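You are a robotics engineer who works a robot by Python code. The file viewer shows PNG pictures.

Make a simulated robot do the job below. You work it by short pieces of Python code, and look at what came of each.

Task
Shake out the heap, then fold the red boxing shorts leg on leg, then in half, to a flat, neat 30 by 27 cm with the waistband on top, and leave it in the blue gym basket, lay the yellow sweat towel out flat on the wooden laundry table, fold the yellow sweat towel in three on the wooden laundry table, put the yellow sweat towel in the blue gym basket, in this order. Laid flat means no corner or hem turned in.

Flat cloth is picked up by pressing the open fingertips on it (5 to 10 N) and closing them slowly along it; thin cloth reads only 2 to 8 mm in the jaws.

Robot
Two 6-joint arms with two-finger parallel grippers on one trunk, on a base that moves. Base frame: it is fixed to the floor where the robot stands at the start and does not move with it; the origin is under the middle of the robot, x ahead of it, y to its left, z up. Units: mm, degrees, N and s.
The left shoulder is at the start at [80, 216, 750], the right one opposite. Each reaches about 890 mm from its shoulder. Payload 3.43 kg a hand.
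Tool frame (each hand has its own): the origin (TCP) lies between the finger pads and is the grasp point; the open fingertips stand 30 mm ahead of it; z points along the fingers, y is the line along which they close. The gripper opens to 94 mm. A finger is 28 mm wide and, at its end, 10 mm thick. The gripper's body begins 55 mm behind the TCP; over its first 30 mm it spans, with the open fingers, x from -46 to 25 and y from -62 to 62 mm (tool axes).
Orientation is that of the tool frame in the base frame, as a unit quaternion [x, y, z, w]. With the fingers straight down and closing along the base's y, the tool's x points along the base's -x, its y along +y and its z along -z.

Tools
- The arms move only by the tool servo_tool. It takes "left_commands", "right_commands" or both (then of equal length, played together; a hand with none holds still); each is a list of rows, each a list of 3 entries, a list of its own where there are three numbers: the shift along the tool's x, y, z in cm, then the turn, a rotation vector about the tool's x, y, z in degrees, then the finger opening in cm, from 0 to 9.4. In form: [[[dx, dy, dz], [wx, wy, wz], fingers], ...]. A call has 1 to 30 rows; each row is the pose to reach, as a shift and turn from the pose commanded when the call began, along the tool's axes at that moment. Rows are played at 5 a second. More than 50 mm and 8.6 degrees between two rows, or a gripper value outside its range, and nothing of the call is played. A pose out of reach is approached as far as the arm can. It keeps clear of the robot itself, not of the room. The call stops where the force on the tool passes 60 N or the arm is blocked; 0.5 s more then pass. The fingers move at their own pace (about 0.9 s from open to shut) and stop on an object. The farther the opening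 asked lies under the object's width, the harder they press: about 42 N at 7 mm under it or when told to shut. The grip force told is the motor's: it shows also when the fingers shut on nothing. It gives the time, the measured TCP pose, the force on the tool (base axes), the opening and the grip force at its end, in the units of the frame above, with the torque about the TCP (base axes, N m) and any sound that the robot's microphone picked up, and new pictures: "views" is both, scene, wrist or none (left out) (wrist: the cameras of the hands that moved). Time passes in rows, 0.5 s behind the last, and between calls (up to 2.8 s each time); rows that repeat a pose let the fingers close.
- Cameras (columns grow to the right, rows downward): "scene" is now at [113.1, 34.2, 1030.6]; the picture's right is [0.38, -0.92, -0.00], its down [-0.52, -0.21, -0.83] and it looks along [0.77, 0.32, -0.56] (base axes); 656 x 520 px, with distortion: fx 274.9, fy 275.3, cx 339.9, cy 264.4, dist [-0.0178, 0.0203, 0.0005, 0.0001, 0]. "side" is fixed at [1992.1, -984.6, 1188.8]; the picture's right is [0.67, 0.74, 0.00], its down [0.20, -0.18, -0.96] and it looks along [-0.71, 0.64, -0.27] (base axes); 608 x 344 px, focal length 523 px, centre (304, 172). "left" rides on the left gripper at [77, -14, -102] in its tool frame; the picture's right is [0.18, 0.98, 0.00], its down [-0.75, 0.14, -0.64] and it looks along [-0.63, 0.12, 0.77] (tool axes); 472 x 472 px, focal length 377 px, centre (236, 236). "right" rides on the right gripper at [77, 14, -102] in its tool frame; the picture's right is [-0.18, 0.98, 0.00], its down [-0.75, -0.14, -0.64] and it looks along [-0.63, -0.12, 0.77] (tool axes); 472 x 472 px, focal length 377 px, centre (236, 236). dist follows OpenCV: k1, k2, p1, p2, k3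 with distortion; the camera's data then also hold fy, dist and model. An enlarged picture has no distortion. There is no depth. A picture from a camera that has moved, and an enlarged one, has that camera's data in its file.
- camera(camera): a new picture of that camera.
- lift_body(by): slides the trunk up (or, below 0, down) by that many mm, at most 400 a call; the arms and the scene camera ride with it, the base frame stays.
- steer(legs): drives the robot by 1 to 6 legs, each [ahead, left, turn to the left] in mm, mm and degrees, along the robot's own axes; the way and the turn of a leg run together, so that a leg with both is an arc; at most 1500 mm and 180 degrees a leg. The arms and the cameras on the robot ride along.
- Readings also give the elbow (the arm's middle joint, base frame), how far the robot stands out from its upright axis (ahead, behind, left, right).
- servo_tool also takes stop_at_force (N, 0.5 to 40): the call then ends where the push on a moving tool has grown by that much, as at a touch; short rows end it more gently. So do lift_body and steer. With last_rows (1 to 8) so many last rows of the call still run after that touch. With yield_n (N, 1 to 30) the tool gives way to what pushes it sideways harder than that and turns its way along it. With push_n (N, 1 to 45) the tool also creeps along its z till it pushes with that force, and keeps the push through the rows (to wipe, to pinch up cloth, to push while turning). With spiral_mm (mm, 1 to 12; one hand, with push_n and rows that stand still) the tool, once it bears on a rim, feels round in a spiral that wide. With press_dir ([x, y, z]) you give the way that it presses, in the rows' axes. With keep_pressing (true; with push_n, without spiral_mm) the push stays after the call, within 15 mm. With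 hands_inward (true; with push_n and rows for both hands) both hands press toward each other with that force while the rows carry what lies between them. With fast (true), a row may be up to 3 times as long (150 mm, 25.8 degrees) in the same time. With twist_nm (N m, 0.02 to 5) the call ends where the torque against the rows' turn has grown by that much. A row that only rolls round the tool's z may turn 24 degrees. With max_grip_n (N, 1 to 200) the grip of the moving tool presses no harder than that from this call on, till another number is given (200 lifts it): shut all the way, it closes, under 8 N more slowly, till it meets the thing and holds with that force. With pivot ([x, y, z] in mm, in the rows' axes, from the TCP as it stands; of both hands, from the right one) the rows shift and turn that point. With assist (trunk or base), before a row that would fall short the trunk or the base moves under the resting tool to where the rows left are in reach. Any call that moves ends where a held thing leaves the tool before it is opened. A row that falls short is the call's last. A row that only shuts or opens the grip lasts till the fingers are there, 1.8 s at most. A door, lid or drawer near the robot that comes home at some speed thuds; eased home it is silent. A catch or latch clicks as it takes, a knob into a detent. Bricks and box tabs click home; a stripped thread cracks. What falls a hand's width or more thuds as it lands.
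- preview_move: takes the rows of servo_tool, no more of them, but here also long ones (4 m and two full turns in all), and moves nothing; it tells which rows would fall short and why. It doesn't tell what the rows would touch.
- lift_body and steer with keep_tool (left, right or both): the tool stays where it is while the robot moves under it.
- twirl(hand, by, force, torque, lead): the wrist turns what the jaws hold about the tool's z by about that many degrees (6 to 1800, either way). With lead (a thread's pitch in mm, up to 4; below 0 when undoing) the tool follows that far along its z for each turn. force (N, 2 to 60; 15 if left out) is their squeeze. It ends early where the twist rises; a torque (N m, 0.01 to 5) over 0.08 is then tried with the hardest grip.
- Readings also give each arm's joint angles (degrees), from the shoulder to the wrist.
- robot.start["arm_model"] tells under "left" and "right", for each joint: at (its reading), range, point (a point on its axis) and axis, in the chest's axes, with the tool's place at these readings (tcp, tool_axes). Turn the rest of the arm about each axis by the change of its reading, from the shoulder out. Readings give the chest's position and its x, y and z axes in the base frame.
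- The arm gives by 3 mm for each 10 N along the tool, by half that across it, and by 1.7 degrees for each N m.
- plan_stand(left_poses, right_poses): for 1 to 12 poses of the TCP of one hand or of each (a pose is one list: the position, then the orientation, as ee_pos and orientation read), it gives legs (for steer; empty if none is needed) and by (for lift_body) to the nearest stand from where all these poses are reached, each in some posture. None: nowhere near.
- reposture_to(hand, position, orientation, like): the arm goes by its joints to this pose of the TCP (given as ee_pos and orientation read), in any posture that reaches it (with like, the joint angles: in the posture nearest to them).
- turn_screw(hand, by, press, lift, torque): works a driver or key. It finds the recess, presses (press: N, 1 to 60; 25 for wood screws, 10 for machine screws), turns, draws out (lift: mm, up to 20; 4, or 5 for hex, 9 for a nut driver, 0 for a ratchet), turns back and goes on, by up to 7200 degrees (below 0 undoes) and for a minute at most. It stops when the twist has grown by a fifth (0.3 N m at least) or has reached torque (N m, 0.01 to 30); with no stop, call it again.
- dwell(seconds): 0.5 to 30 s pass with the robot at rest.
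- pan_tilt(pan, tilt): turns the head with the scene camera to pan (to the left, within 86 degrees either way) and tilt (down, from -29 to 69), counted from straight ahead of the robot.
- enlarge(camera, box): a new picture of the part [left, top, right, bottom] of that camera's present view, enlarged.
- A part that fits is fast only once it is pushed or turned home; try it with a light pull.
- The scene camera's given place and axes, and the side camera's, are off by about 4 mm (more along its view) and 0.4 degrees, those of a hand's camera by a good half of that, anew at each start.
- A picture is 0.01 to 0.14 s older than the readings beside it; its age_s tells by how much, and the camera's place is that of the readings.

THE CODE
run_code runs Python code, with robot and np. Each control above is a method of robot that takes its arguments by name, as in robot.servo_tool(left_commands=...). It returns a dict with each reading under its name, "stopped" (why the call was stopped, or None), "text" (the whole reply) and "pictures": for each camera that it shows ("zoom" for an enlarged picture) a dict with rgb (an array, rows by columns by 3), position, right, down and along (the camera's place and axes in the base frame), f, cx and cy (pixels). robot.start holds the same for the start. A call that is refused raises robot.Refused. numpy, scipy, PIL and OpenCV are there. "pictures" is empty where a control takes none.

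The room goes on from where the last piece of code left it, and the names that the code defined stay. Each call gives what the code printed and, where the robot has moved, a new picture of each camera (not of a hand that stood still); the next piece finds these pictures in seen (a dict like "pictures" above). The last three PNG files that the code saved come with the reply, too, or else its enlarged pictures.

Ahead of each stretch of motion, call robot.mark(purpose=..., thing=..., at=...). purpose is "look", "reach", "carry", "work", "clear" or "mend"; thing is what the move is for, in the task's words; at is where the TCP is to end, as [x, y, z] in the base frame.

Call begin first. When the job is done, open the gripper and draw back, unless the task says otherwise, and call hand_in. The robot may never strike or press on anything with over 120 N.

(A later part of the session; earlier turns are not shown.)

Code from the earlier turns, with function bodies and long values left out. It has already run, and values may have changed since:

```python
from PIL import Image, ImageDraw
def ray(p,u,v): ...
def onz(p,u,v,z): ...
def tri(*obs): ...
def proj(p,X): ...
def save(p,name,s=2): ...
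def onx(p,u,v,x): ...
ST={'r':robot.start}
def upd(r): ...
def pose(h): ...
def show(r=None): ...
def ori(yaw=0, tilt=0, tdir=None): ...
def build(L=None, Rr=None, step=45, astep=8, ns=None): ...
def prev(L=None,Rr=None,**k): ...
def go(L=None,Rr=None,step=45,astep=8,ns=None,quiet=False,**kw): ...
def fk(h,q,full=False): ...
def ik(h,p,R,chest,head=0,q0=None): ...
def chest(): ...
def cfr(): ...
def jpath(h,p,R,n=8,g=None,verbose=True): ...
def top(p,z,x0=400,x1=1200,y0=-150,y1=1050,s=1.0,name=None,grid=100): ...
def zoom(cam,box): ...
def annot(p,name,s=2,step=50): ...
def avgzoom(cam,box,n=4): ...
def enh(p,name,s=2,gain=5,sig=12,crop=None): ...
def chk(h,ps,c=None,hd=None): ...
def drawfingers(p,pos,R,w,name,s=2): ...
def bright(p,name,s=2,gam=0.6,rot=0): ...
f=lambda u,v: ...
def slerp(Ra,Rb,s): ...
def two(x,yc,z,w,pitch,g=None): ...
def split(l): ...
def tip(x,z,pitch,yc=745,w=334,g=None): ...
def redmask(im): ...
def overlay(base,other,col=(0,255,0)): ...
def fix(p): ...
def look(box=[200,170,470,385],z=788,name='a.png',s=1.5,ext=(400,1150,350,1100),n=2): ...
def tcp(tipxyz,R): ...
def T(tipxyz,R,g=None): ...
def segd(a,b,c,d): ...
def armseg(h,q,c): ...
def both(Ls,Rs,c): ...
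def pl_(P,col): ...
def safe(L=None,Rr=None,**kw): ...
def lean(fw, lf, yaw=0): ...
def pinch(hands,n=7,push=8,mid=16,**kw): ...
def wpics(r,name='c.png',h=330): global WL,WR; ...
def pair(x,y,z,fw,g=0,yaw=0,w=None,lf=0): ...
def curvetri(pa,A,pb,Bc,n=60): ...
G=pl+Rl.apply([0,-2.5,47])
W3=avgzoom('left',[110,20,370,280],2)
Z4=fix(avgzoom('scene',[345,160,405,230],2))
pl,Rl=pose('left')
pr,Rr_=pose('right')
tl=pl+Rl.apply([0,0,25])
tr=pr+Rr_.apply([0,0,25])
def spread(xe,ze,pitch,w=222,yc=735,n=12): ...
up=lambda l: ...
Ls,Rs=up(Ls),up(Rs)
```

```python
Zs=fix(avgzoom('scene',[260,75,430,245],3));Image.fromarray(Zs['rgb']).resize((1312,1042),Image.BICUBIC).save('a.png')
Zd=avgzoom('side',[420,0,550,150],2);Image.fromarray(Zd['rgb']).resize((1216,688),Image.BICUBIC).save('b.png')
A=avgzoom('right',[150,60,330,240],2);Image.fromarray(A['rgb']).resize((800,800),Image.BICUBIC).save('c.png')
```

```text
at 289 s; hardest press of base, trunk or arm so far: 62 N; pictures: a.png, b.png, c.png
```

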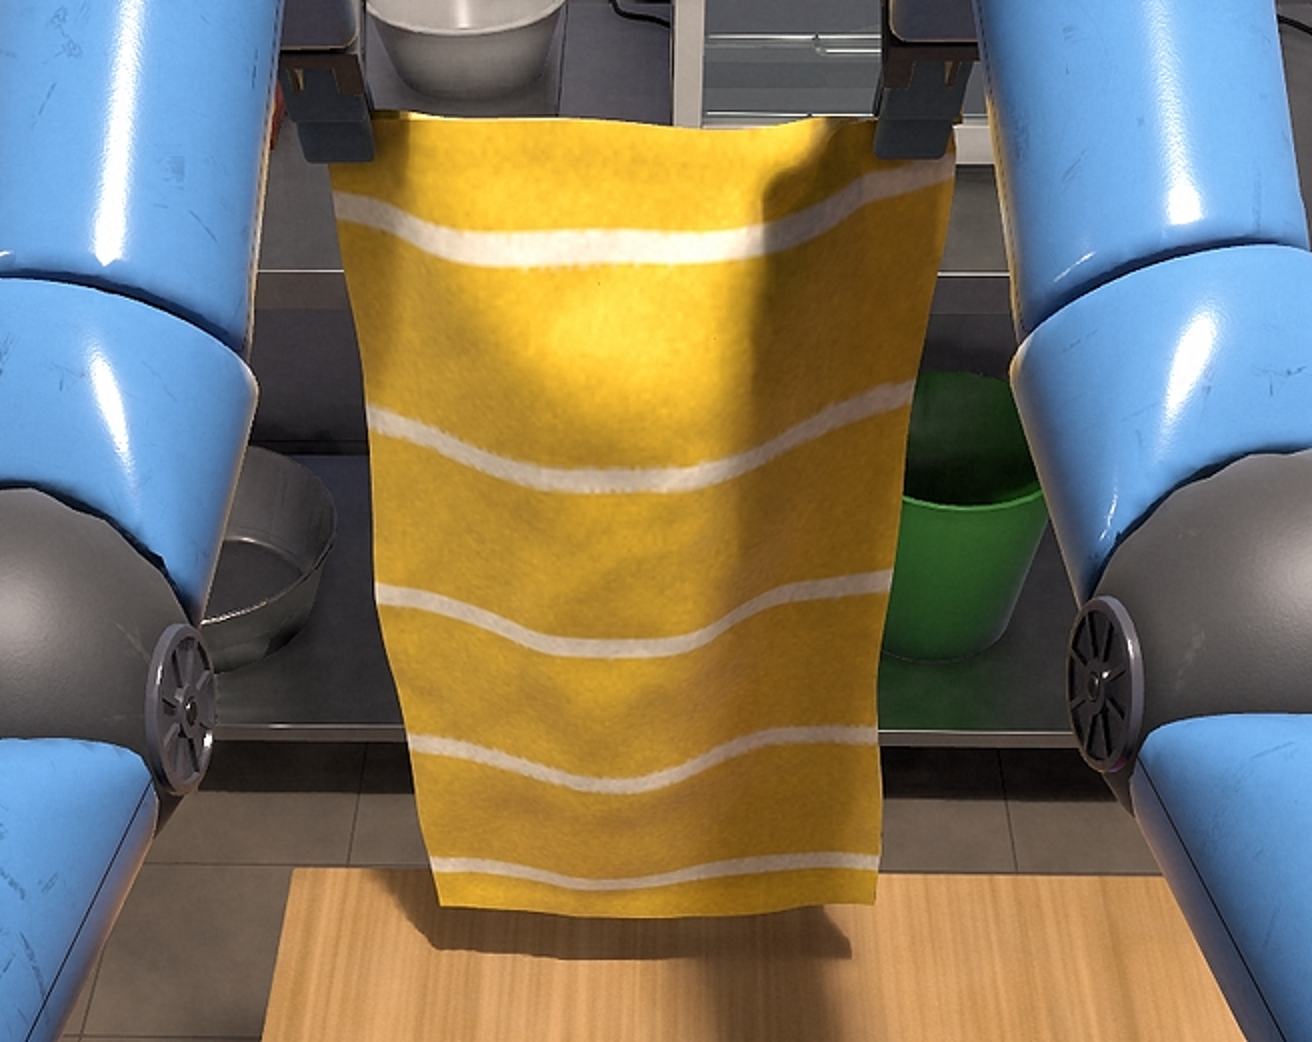

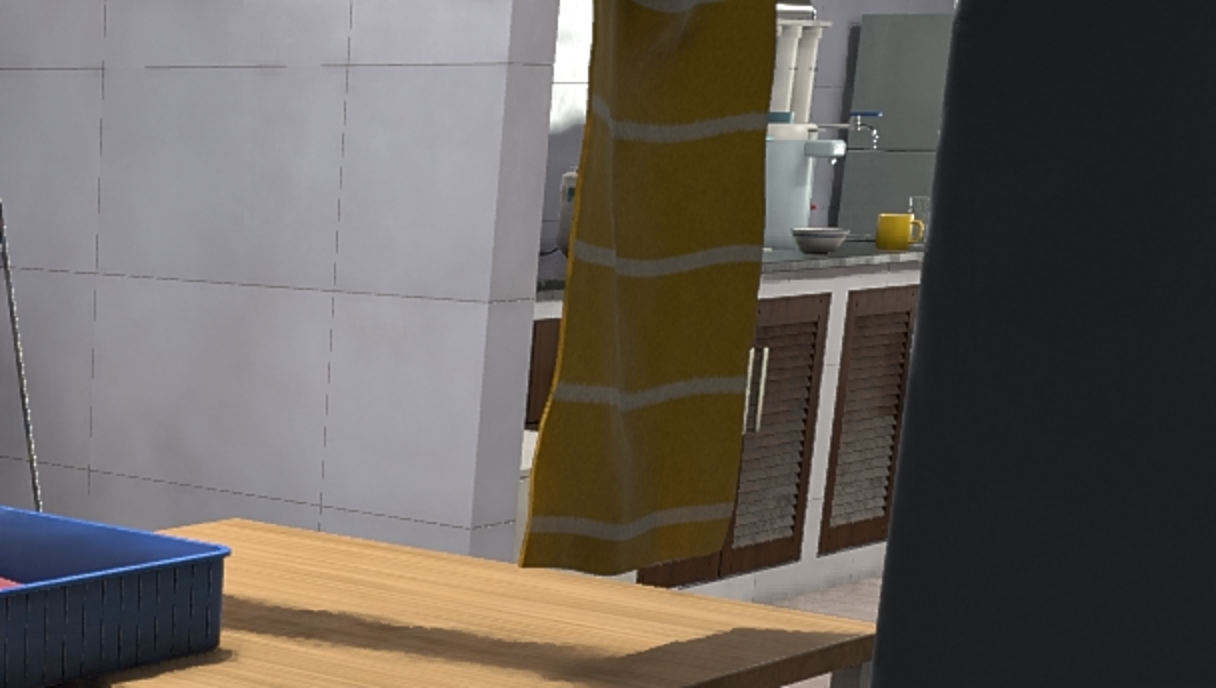

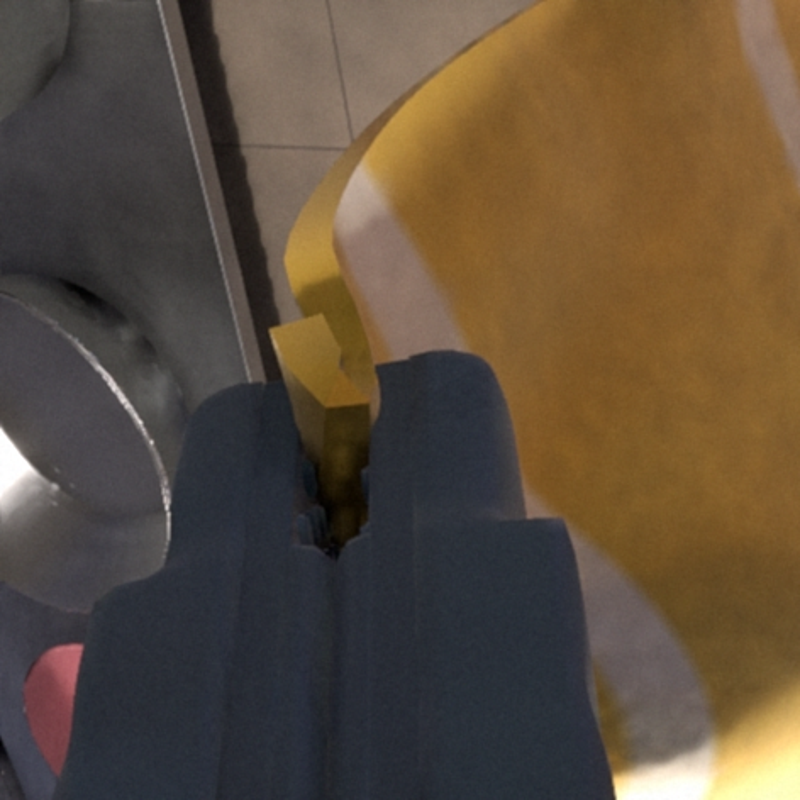

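```python
Cc=tri((Zs,876/2,904/2),(Zd,522/2,566/2));Dd=tri((Zs,441/2,905/2),(Zd,722/2,552/2));print(Cc,Dd,np.linalg.norm(Cc[0]-Dd[0]))
c,hd=chest()
path=[tip(1030,1315,30,735,232),tip(1000,1262,32,735,238),tip(930,1175,36,735,240),tip(800,1040,42,735,240),tip(680,920,48,735,240),tip(590,835,52,735,240),tip(540,805,55,735,240),tip(500,797,55,735,240)]
Ls,Rs=split(path);both(Ls,Rs,c)
```

```text
(array([1031.5,  581.8,  863. ]), [1.4, 1.4]) (array([1048.2,  855. ,  844. ]), [0.4, 0.4]) 274.3855807565127
L [ -8.  80.  47.  -4. -98. -83.] 0 R [-10.  81.  46.  -5. -97. -82.] 0 clear 122
L [  -8.   66.   68.   -5. -102.  -84.] 0 R [ -10.   66.   67.   -5. -102.  -83.] 0 clear 128
L [ -10.   45.   94.   -6. -103.  -83.] 0 R [ -11.   45.   93.   -7. -103.  -82.] 0 clear 130
L [-14.  12. 119.  -9. -90. -80.] 0 R [-16.  12. 119. -11. -90. -78.] 0 clear 130
L [-21. -18. 124. -18. -61. -66.] 0 R [-25. -17. 123. -20. -63. -63.] 0 clear 130
L [-35. -32. 115. -40. -45. -35.] 0 R [-40. -30. 114. -43. -48. -31.] 0 clear 130
L [-53. -36. 109. -58. -50.  -7.] 0 R [-57. -34. 109. -58. -54.  -6.] 0 clear 130
L [-73. -38. 108. -60. -65.   8.] 0 R [-76. -36. 108. -59. -68.   8.] 0 clear 130
at 289 s; hardest press of base, trunk or arm so far: 62 N; pictures: none, as the robot has not moved
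```

```python
def tp2(x,z,pitch,yc=740,w=240,g=None,dr=16,dzr=0):
    a,b=tip(x,z,pitch,yc,w,g);b=(np.array(b[0])+[dr,0,dzr],b[1],b[2]);return a,b
path=[tp2(1028,1290,30,738,236,dr=0,dzr=-8),tp2(992,1250,32,740,240,dr=2,dzr=-14),tp2(920,1175,36,dr=6,dzr=-10),tp2(785,1040,42,dr=8,dzr=-8),tp2(668,920,47,dr=10,dzr=-6),tp2(590,842,50,dr=14,dzr=-2),tp2(548,808,52),tp2(522,797,52)]
Ls,Rs=split(path)
robot.mark(purpose='carry',thing='yellow sweat towel: lay it flat on the wooden laundry table',at=[int(v) for v in Ls[-1][0]])
r=safe(Ls,Rs,step=36,views='both')
wpics(r);p=look()
```

```text
t 293.9 stopped None base [199.6, 728.2, -0.2] chest [200.9, 728.1, 1381.6]
  left [498.4, 861.9, 815.5] z [0.78, -0.0, -0.62] y [0.62, -0.0, 0.78] F [1.2, -3.3, 0.9] grip 2.4 42.1 q [-55.0, -37.9, 0.0, 110.5, -54.7, -52.0, -7.5]
  right [514.3, 619.7, 815.5] z [0.78, -0.0, -0.62] y [-0.62, 0.0, -0.78] F [1.7, 0.3, -1.0] grip 4.0 42.1 q [-55.9, -33.2, 0.0, 108.7, -53.0, -54.5, -9.9]
at 294 s; hardest press of base, trunk or arm so far: 62 N; pictures: scene, right, left, side, c.png, a.png
```

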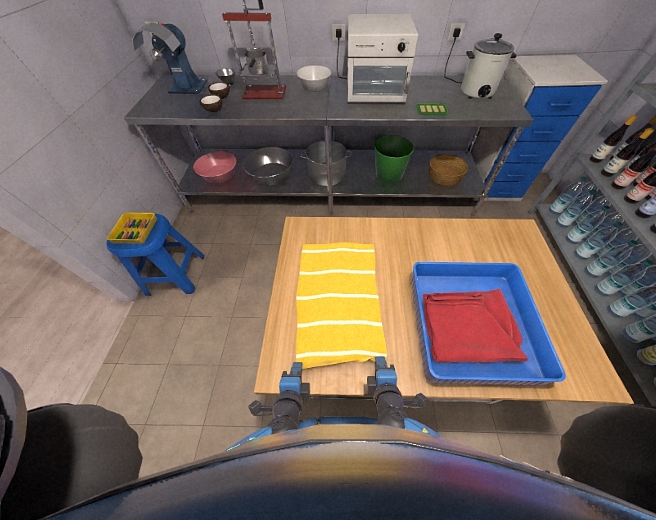

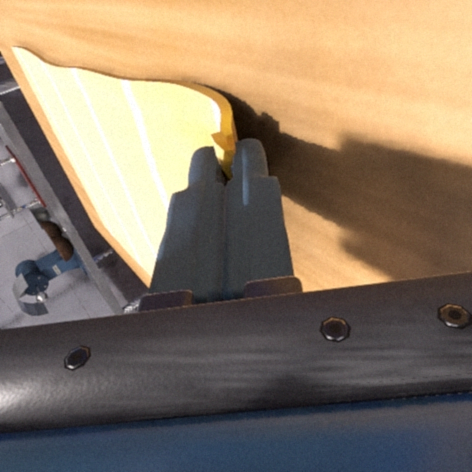

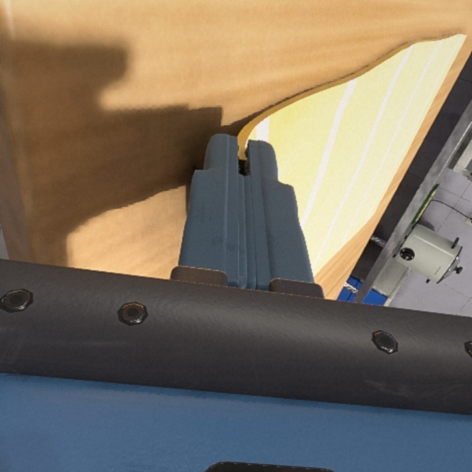

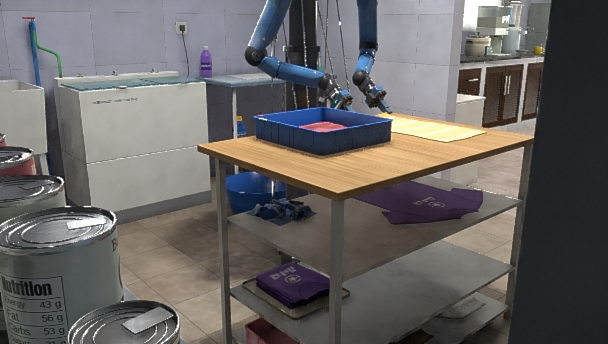

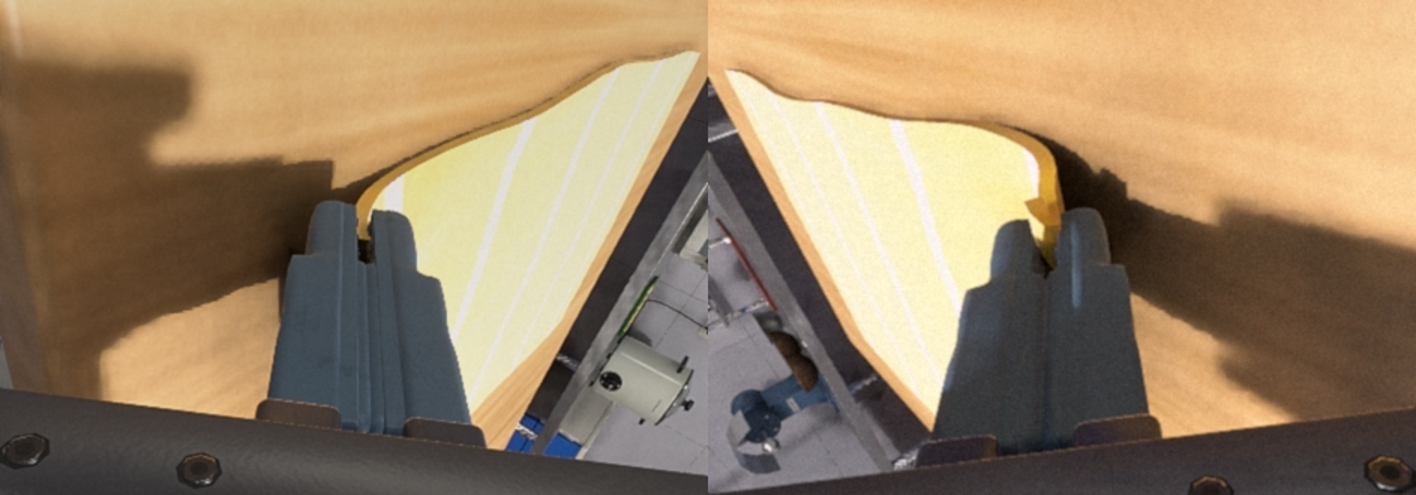

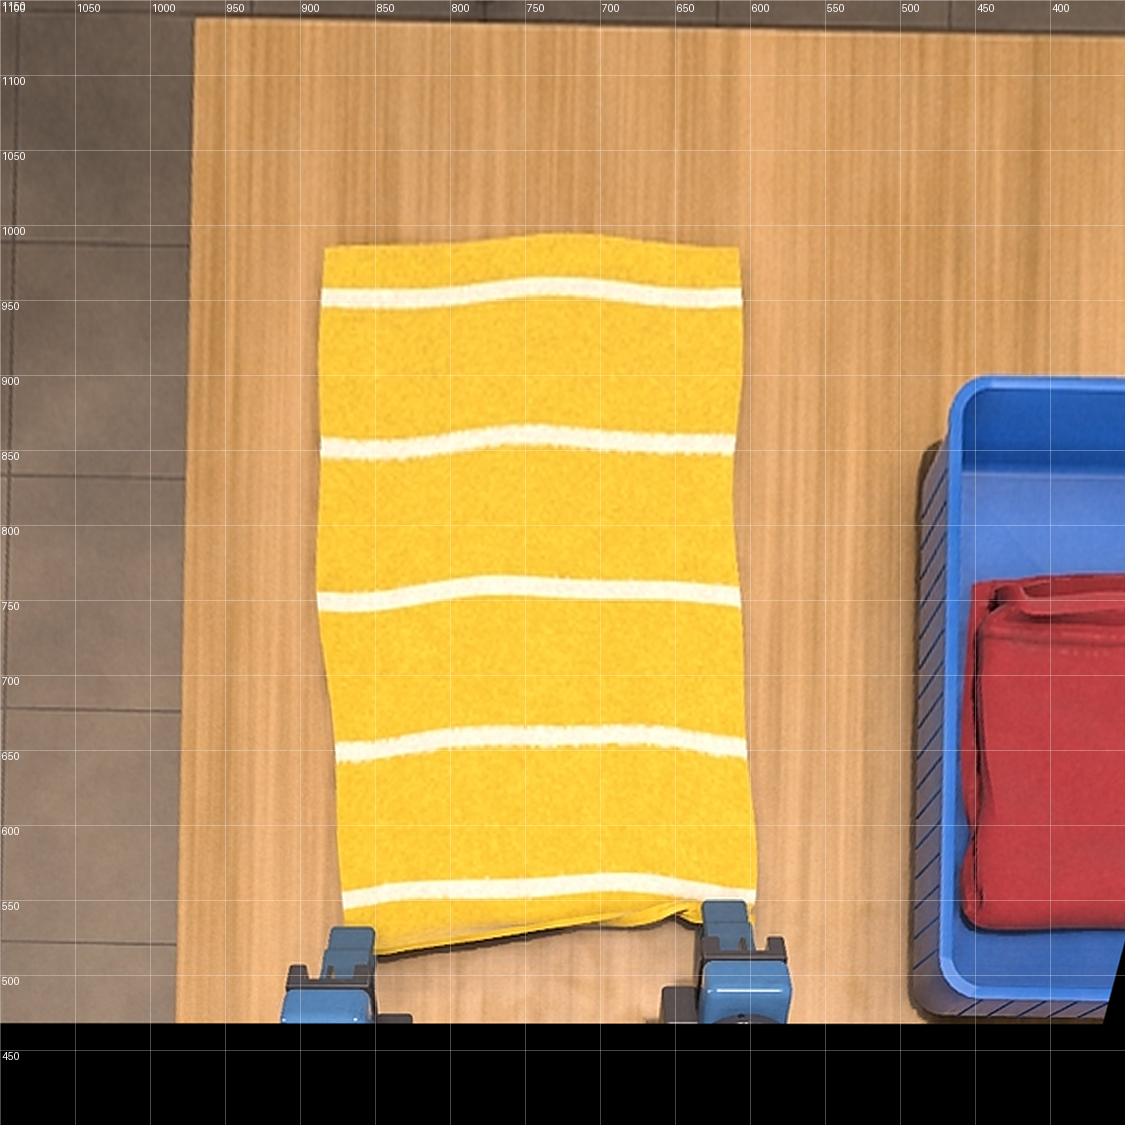

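```python
pl,Rl=pose('left');pr,Rr_=pose('right')
nn=np.array([np.cos(np.radians(52)),0,np.sin(np.radians(52))])
robot.mark(purpose='clear',thing='yellow sweat towel',at=[int(v) for v in pl+nn*12])
r=go([(pl+nn*5,Rl,16),(pl+nn*12,Rl,30)],[(pr+nn*5,Rr_,16),(pr+nn*12,Rr_,30)],ns=[1,2],views='wrist')
wpics(r)
Z=fix(avgzoom('scene',[280,330,410,385],2));Image.fromarray(Z['rgb']).resize((1312,1042),Image.BICUBIC).crop((0,250,1312,800)).save('a.png')
```

```text
t 294.9 stopped None base [199.5, 728.2, -0.2] chest [200.4, 728.0, 1381.6]
  left [505.1, 861.7, 825.2] z [0.79, -0.01, -0.61] y [0.61, -0.0, 0.79] F [0.4, -2.3, 0.5] grip 30.4 0.0 q [-52.2, -37.9, 0.0, 112.2, -53.5, -50.7, -11.1]
  right [521.5, 619.6, 825.6] z [0.79, -0.0, -0.62] y [-0.62, 0.0, -0.79] F [0.1, -0.6, -1.5] grip 29.6 0.1 q [-53.4, -33.2, 0.0, 110.4, -51.8, -53.5, -13.3]
at 295 s; hardest press of base, trunk or arm so far: 62 N; pictures: scene, right, left, side, c.png, a.png
```

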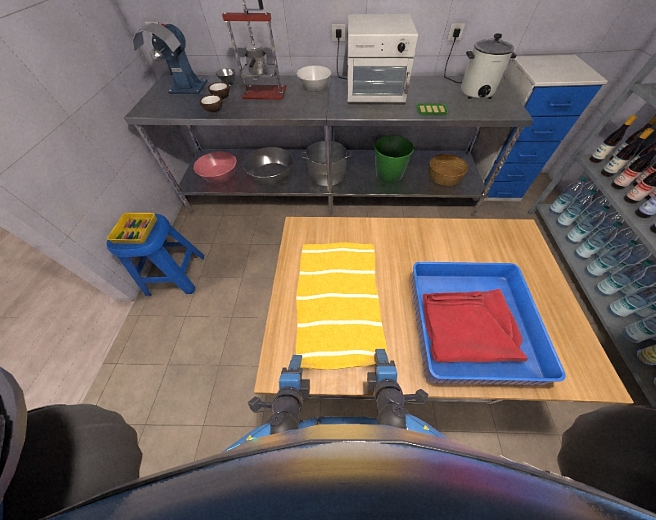

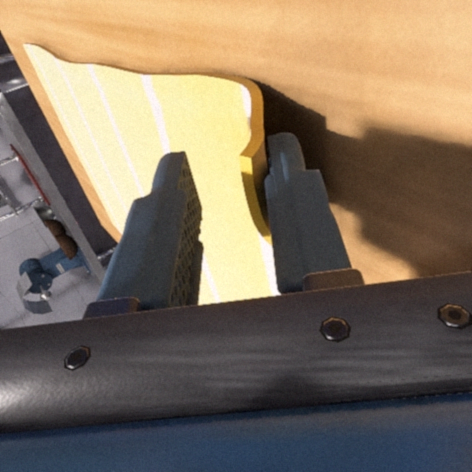

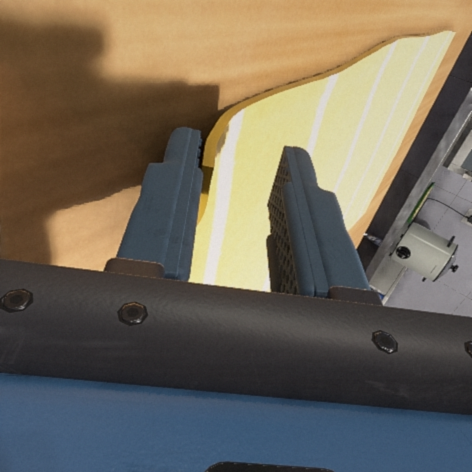

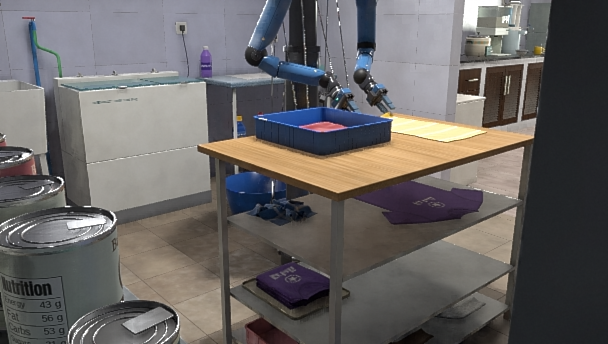

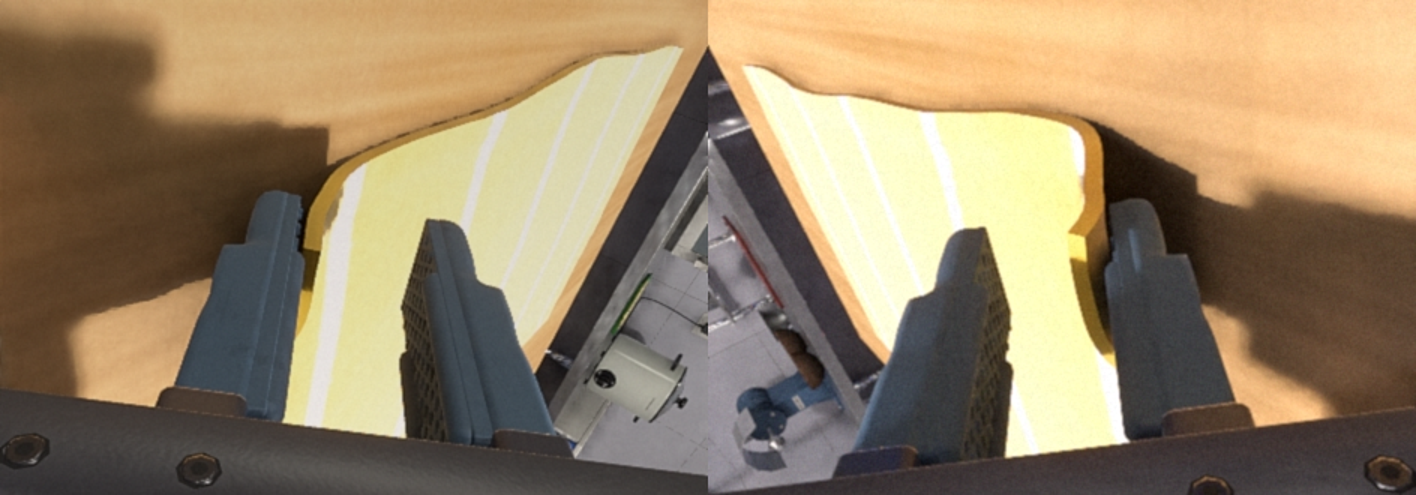

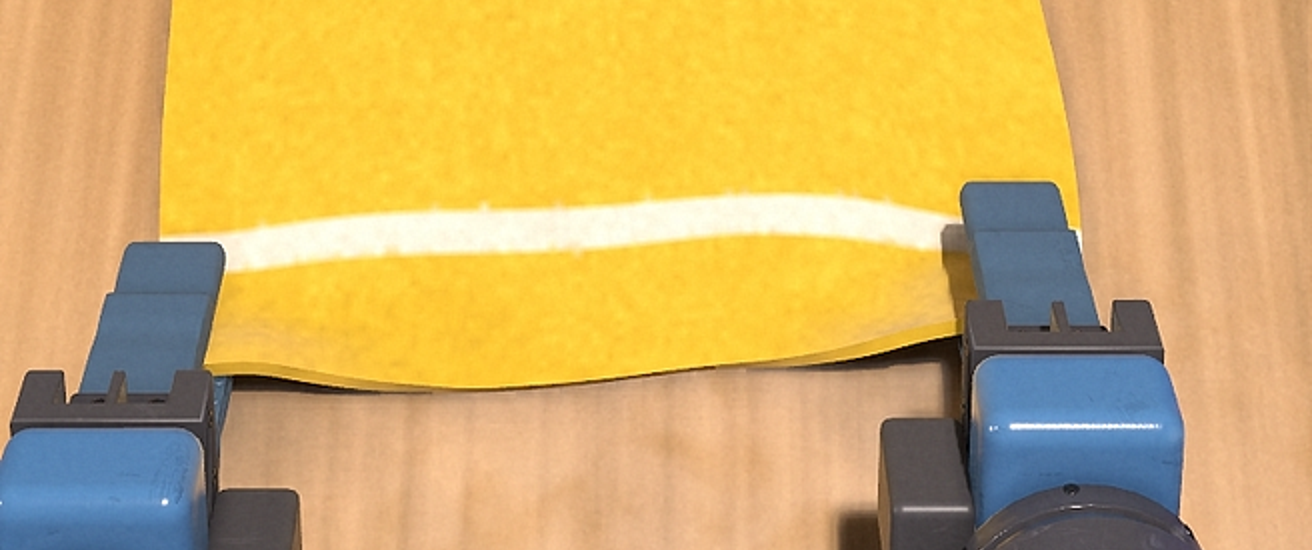

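```python
q0=np.array([-10,30,0,70,0,-80,-85.])
for bx in(200,240):
  for cz in(1381,1300,1220,1150,1080):
    c=np.array([bx+1,728,cz]);out=[]
    for x,z,pt in[(525,813,0),(525,900,0),(670,990,-15),(800,830,-40),(830,812,-45),(965,813,0),(965,900,0),(670,815,50)]:
        q,e=ik('left',np.array([x,862,z]),ori(-90,pt,0),c,0,q0);out.append('%d(%d,%d,%d)'%(e,q[1],q[3],q[5]))
    print(bx,cz,*out)
```

```text
200 1381 0(-15,111,-95) 0(-13,125,-111) 96(14,97,-114) 67(53,12,-98) 110(53,12,-98) 82(55,12,-60) 49(61,12,-69) 0(-16,98,-37)
200 1300 0(-14,124,-110) 44(-15,136,-114) 155(14,105,-114) 35(58,12,-107) 78(58,12,-107) 51(61,12,-68) 26(68,12,-77) 0(-17,114,-50)
200 1220 39(-15,135,-114) 98(-17,146,-114) 209(16,111,-114) 10(65,11,-114) 53(64,11,-114) 28(67,12,-77) 12(74,12,-85) 0(-15,127,-64)
200 1150 86(-17,144,-114) 149(-14,146,-114) 256(19,114,-114) 13(74,2,-114) 39(73,2,-114) 14(73,12,-84) 5(80,12,-92) 0(-10,137,-78)
200 1080 136(-15,146,-114) 205(-9,146,-114) 299(26,113,-114) 57(79,2,-114) 58(78,2,-114) 6(78,12,-90) 4(86,12,-98) 0(-2,144,-94)
240 1381 0(-21,116,-94) 0(-20,130,-110) 104(5,108,-114) 39(51,12,-99) 82(51,12,-99) 51(54,12,-61) 18(60,12,-71) 0(-21,103,-37)
240 1300 0(-20,129,-109) 38(-21,142,-114) 162(4,117,-114) 6(57,12,-108) 49(57,12,-108) 20(60,12,-70) 0(60,27,-88) 0(-23,119,-50)
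240 1220 34(-21,141,-114) 95(-21,146,-114) 217(4,125,-114) 18(68,2,-111) 22(64,8,-114) 0(61,24,-85) 0(59,43,-103) 0(-22,132,-64)
240 1150 81(-22,146,-114) 154(-17,146,-114) 264(6,130,-114) 44(73,2,-114) 24(72,2,-114) 0(59,41,-100) 0(63,48,-111) 0(-17,142,-78)
240 1080 139(-18,146,-114) 213(-13,146,-114) 310(11,132,-114) 84(77,2,-114) 66(76,2,-114) 0(62,47,-109) 10(72,42,-114) 19(-6,146,-93)
at 295 s; hardest press of base, trunk or arm so far: 62 N; pictures: none, as the robot has not moved
```

```python
path=[two(484,740,832,242,48,30),two(484,740,862,242,36,36),two(505,740,885,242,16,42),two(522,740,885,242,0,44)]
Ls,Rs=split(path)
robot.mark(purpose='clear',thing='yellow sweat towel',at=[522,861,885])
r=safe(Ls,Rs,step=22,views='both')
wpics(r);p=look()
```

```text
Traceback (most recent call last):
  File "code97", line 4, in <module>
    r=safe(Ls,Rs,step=22,views='both')
  File "code38", line 10, in safe
    if not t.startswith('every'): raise RuntimeError(t)
                                  ^^^^^^^^^^^^^^^^^^^^^
RuntimeError: right hand would fall short: row 2 (row 2: the arm would meet the robot's body; short by 6.0 mm and 1.0 degrees; another posture of the arm reaches the last pose; with assist the robot looks for a place from which the rows are in reach)
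at 295 s; hardest press of base, trunk or arm so far: 62 N; pictures: scene, side
```

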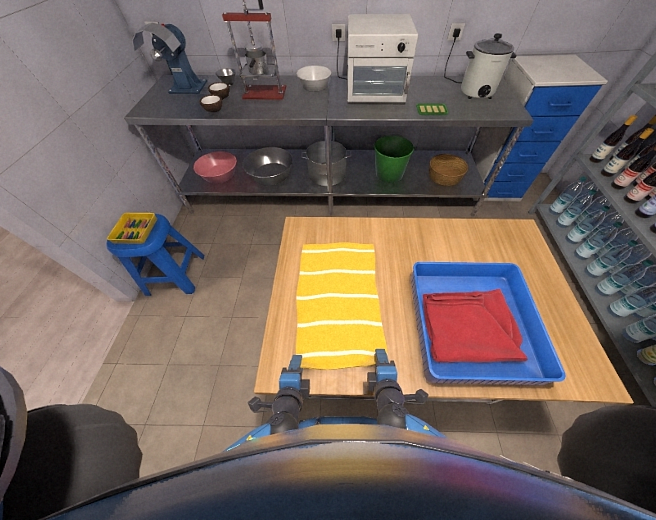

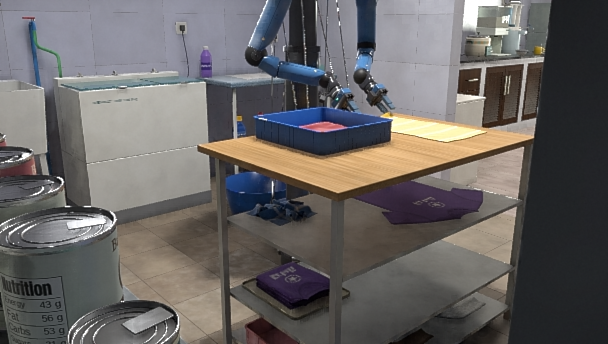

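```python
path=[two(490,740,832,242,36,30),two(494,740,860,242,24,36),two(510,740,882,242,10,42),two(524,740,885,242,0,44)]
Ls,Rs=split(path)
robot.mark(purpose='clear',thing='yellow sweat towel',at=[524,861,885])
r=safe(Ls,Rs,step=20,astep=6,views='both')
wpics(r);p=look()
```

```text
t 298.1 stopped None base [199.5, 728.2, -0.2] chest [200.1, 727.9, 1381.6]
  left [524.4, 860.5, 885.7] z [-0.0, -0.0, -1.0] y [1.0, -0.0, -0.0] F [1.3, -0.3, 0.8] grip 44.4 0.0 q [-18.5, -14.4, 0.0, 123.6, 0.2, -109.3, -71.4]
  right [524.2, 619.1, 884.1] z [0.0, -0.0, -1.0] y [-1.0, -0.01, -0.0] F [0.9, -0.5, -0.4] grip 42.8 0.0 q [-24.0, -13.0, 0.0, 122.1, -0.2, -109.1, -66.8]
at 298 s; hardest press of base, trunk or arm so far: 62 N; pictures: scene, right, left, side, c.png, a.png
```

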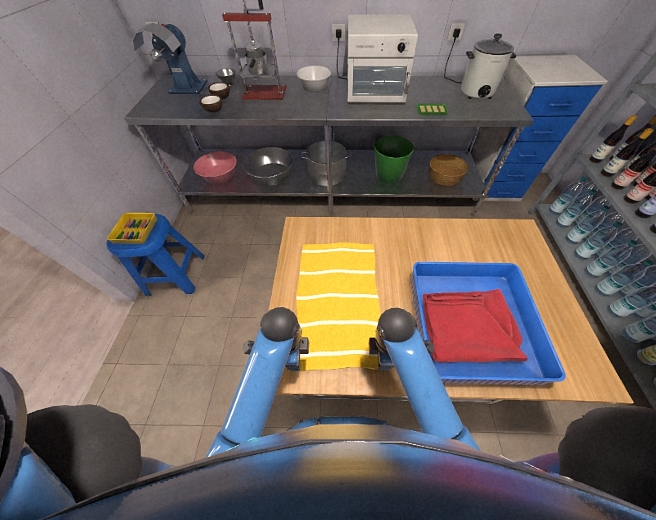

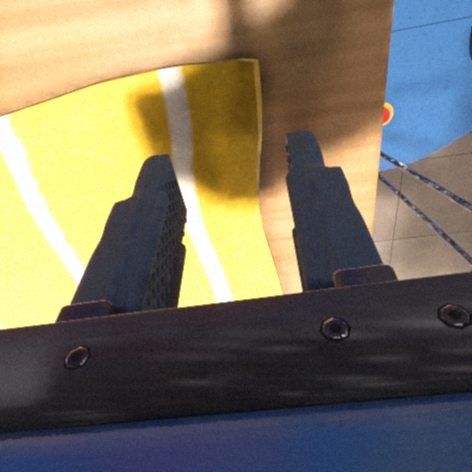

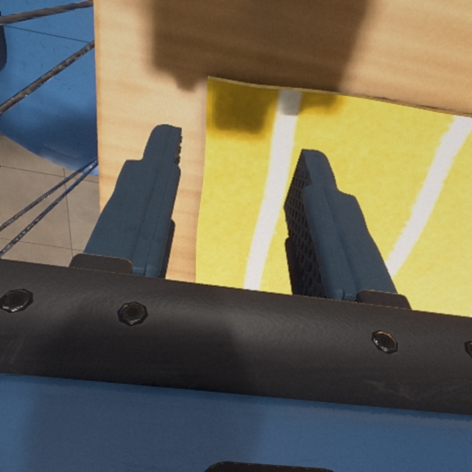

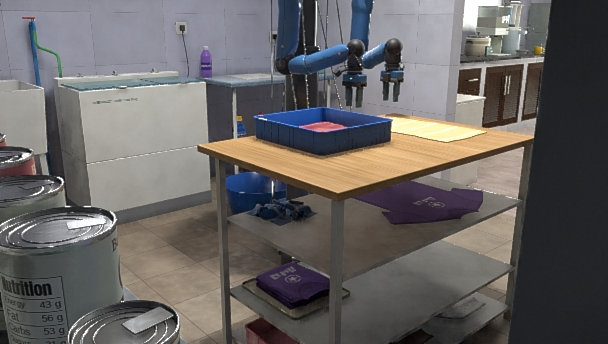

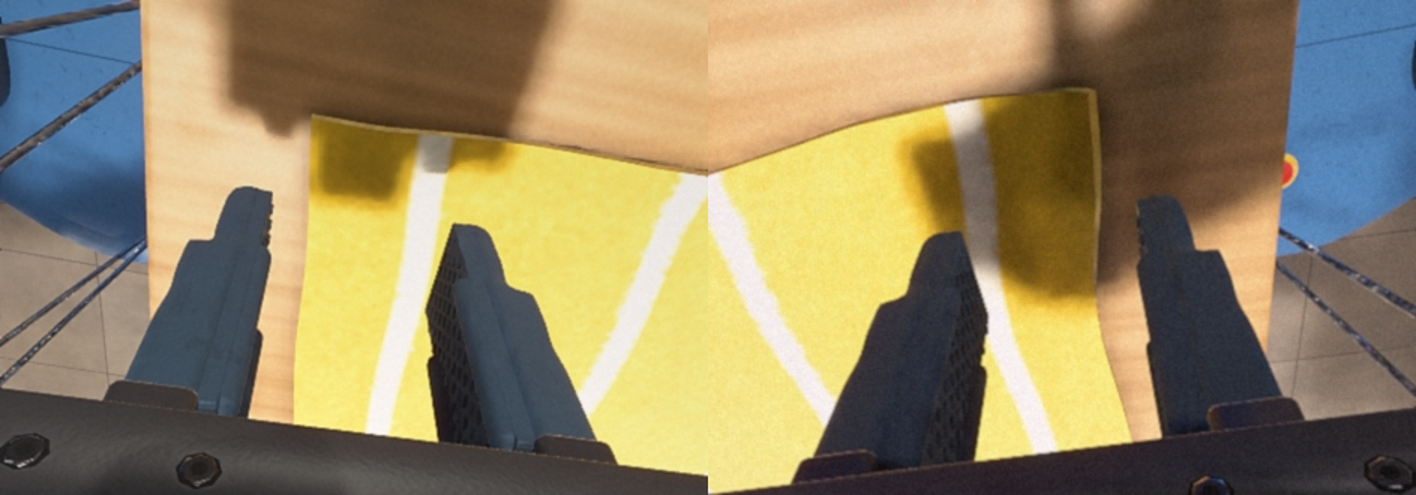

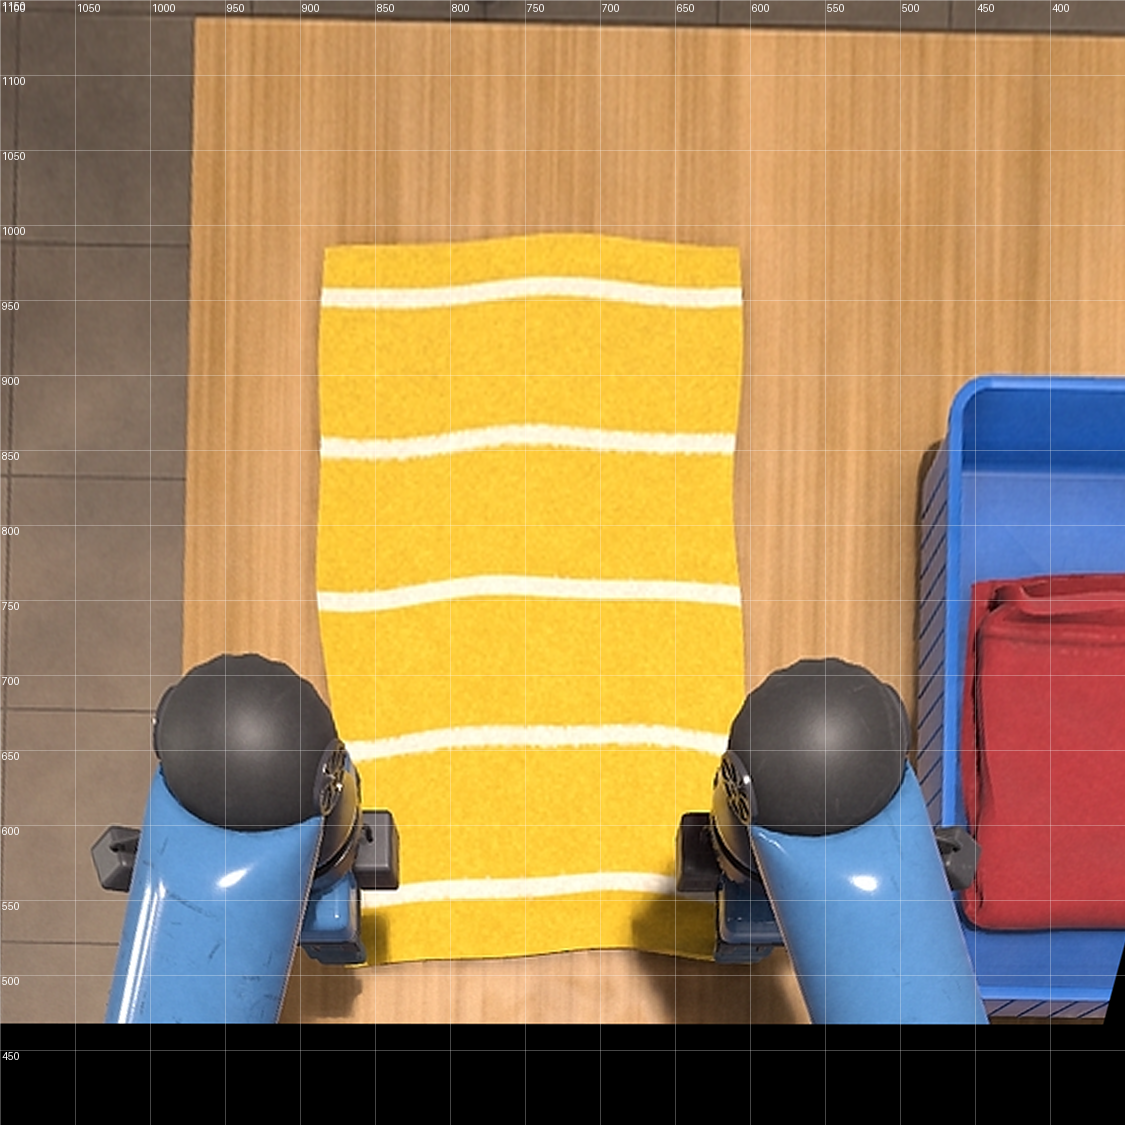

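```python
upd(robot.dwell(seconds=2))
WL=robot.camera(camera='left')['pictures']['left'];WR=robot.camera(camera='right')['pictures']['right']
for uv in[(208,78),(205,150),(198,230),(290,90),(466,117)]:print('L',onz(WL,*uv,787).round())
for uv in[(256,60),(260,130),(262,210),(280,290),(172,69),(3,115)]:print('R',onz(WR,*uv,787).round())
Zd=avgzoom('side',[375,100,500,150],4);Image.fromarray(Zd['rgb']).resize((1216,688),Image.BICUBIC).save('b.png')
q0=np.array(ST['r']['left_joint angles']);c=chest()[0]
for x,z,pt in[(545,870,0),(590,905,0),(660,920,0),(660,920,-5),(740,900,-10),(740,900,-15),(780,850,-20),(780,850,-25),(800,820,-20),(800,820,-25),(805,820,-30),(830,820,-20)]:
    q,e=ik('left',np.array([x,860,z]),ori(-90,pt,0),c,0,q0);print(x,z,pt,q.round(),round(e))
```

```text
L [507. 873. 787.]
L [511. 832. 787.]
L [514. 771. 787.]
L [550. 874. 787.]
L [649. 878. 787.]
R [511. 595. 787.]
R [514. 632. 787.]
R [520. 687. 787.]
R [517. 765. 787.]
R [553. 592. 787.]
R [650. 599. 787.]
545 870 0 [ -18.  -12.    0.  118.    0. -107.  -72.] 0
590 905 0 [ -15.   -4.    0.  117.    0. -113.  -75.] 0
660 920 0 [ -12.    8.    0.  107.    0. -114.  -78.] 0
660 920 -5 [ -12.    9.    0.  103.    1. -115.  -78.] 14
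740 900 -10 [ -10.   25.    0.   78.    2. -113.  -80.] 0
740 900 -15 [  -9.   28.    0.   73.    3. -115.  -80.] 0
780 850 -20 [ -8.  42.   0.  37.   3. -99. -82.] 0
780 850 -25 [ -8.  54.   0.  12.   3. -91. -83.] 2
800 820 -20 [ -8.  52.   0.  12.   3. -83. -83.] 14
800 820 -25 [ -8.  52.   0.  12.   3. -87. -83.] 28
805 820 -30 [ -8.  53.   0.  12.   4. -90. -83.] 46
830 820 -20 [ -8.  53.   0.  12.   3. -82. -83.] 35
at 300 s; hardest press of base, trunk or arm so far: 62 N; pictures: scene, side, b.png
```

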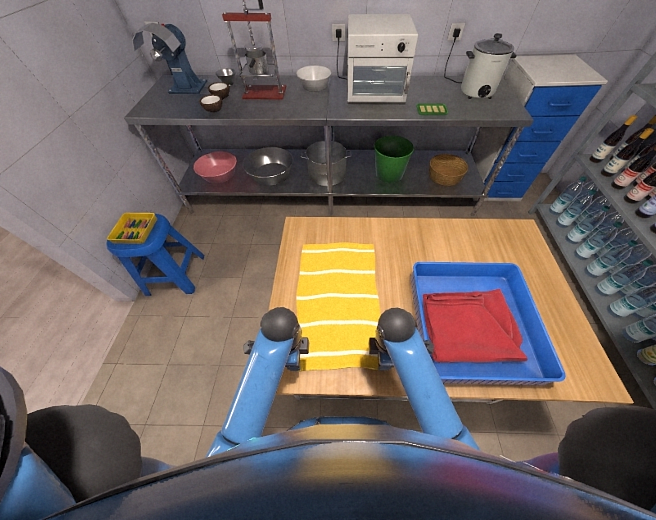

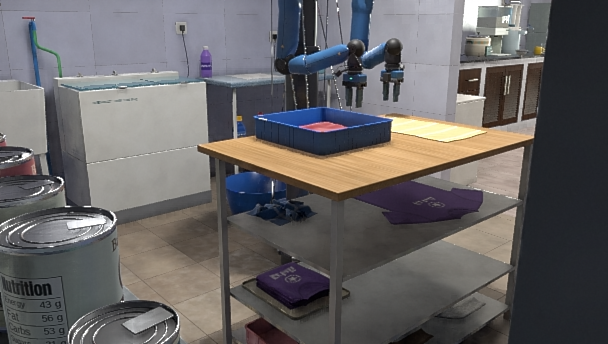

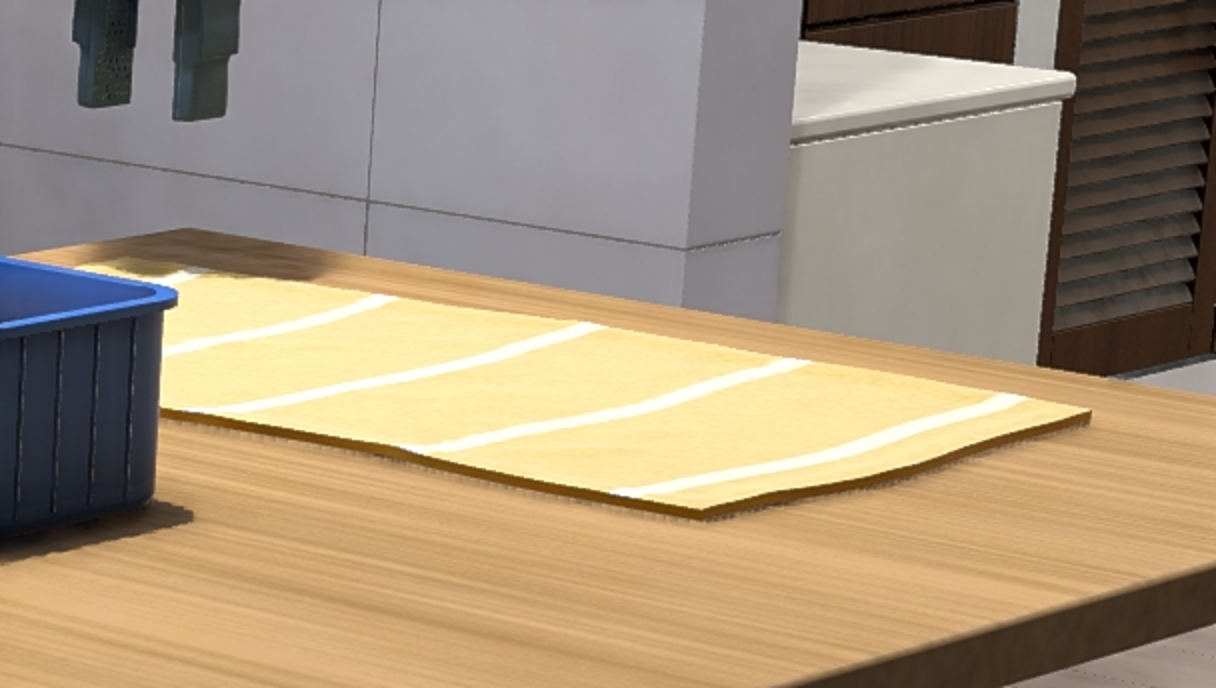

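```python
for cz in(1325,1305):
  c=np.array([242,728,cz]);print(cz)
  for x,z,pt in[(527,783,0),(535,830,8),(570,870,12),(640,880,8),(700,868,-5),(745,842,-20),(772,812,-32),(785,797,-38),(800,797,-38),(945,783,0),(965,783,0),(920,870,10),(800,890,30),(660,805,50),(660,783,0),(700,1050,45),(790,1050,35)]:
    a,b=tip(x,z,pt,735,240);q,e=ik('left',np.array(a[0]),a[1],c,0,q0);print(' ',x,z,pt,np.delete(q,2).round(),round(e))
```

```text
1325
  527 783 0 [ -23.  -21.  125.    0. -105.  -67.] 0
  535 830 8 [ -26.  -23.  135.   -4. -105.  -65.] 0
  570 870 12 [ -24.  -17.  138.   -5. -110.  -68.] 0
  640 880 8 [ -17.   -4.  128.   -3. -115.  -74.] 8
  700 868 -5 [ -13.    9.  106.    1. -115.  -77.] 39
  745 842 -20 [ -10.   28.   70.    4. -115.  -79.] 43
  772 812 -32 [  -9.   43.   41.    5. -115.  -80.] 2
  785 797 -38 [  -8.   55.   12.    5. -103.  -82.] 16
  800 797 -38 [  -8.   56.   12.    5. -103.  -82.] 27
  945 783 0 [ -8.  58.  12.   0. -69. -82.] 14
  965 783 0 [ -8.  58.  12.   0. -68. -82.] 29
  920 870 10 [ -9.  37.  67.  -2. -95. -81.] 0
  800 890 30 [-14.   6. 113.  -7. -90. -78.] 0
  660 805 50 [-29. -28. 119. -30. -49. -50.] 0
  660 783 0 [ -15.   -0.  107.    0. -107.  -75.] 0
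  700 1050 45 [ -23.    1.  147.  -17. -105.  -78.] 13
  790 1050 35 [ -15.   18.  130.   -9. -114.  -82.] 0
1305
  527 783 0 [ -23.  -20.  129.    0. -109.  -67.] 0
  535 830 8 [ -26.  -22.  138.   -4. -109.  -65.] 0
  570 870 12 [ -24.  -16.  141.   -5. -114.  -69.] 0
  640 880 8 [ -17.   -4.  130.   -3. -115.  -74.] 22
  700 868 -5 [ -13.    9.  108.    1. -115.  -77.] 53
  745 842 -20 [ -10.   29.   70.    4. -115.  -79.] 59
  772 812 -32 [  -9.   46.   37.    5. -115.  -80.] 15
  785 797 -38 [  -8.   56.   12.    5. -106.  -82.] 8
  800 797 -38 [  -8.   57.   12.    5. -105.  -82.] 19
  945 783 0 [ -8.  60.  12.   0. -71. -82.] 7
  965 783 0 [ -8.  60.  12.   0. -70. -82.] 22
  920 870 10 [ -9.  38.  70.  -2. -98. -81.] 0
  800 890 30 [-14.   8. 115.  -7. -94. -78.] 0
  660 805 50 [-29. -28. 123. -28. -52. -52.] 0
  660 783 0 [ -15.    0.  110.    0. -110.  -75.] 0
  700 1050 45 [ -23.    5.  147.  -18. -110.  -79.] 20
  790 1050 35 [ -15.   20.  131.  -10. -115.  -82.] 9
at 300 s; hardest press of base, trunk or arm so far: 62 N; pictures: none, as the robot has not moved
```

```python
RL,RR=ori(-90,0,0),ori(90,0,0)
robot.mark(purpose='reach',thing='near corners of the yellow sweat towel',at=[525,856,813])
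r=go([([525,856,824],RL,42)],[([529,612,824],RR,42)],step=32,quiet=True)
r=go([([525,856,806],RL,42)],[([529,612,806],RR,42)],step=5,stop_at_force=6,views='wrist')
wpics(r)
```

```text
t 302.5 stopped stopped in row 4 (right hand): the force on the tool changed by as much as was asked; the commanded pose now lies on the row's line, as far along as the tool got base [199.7, 728.2, -0.2] chest [201.0, 727.9, 1381.5]
  left [525.6, 856.2, 814.2] z [0.0, -0.0, -1.0] y [1.0, 0.01, 0.0] F [0.8, 0.5, 1.9] grip 41.2 0.1 q [-19.5, -15.5, 0.0, 111.6, 0.0, -95.9, -70.1]
  right [529.0, 611.7, 813.6] z [0.0, -0.01, -1.0] y [-1.0, -0.0, -0.0] F [-1.6, 0.8, 1.7] grip 38.4 0.1 q [-22.2, -14.0, 0.0, 110.3, -0.3, -96.2, -68.1]
  >> stopped in row 4 (right hand): the force on the tool changed by as much as was asked; the commanded pose now lies on the row's line, as far along as the tool got
at 303 s; hardest press of base, trunk or arm so far: 62 N; pictures: scene, right, left, side, c.png
```

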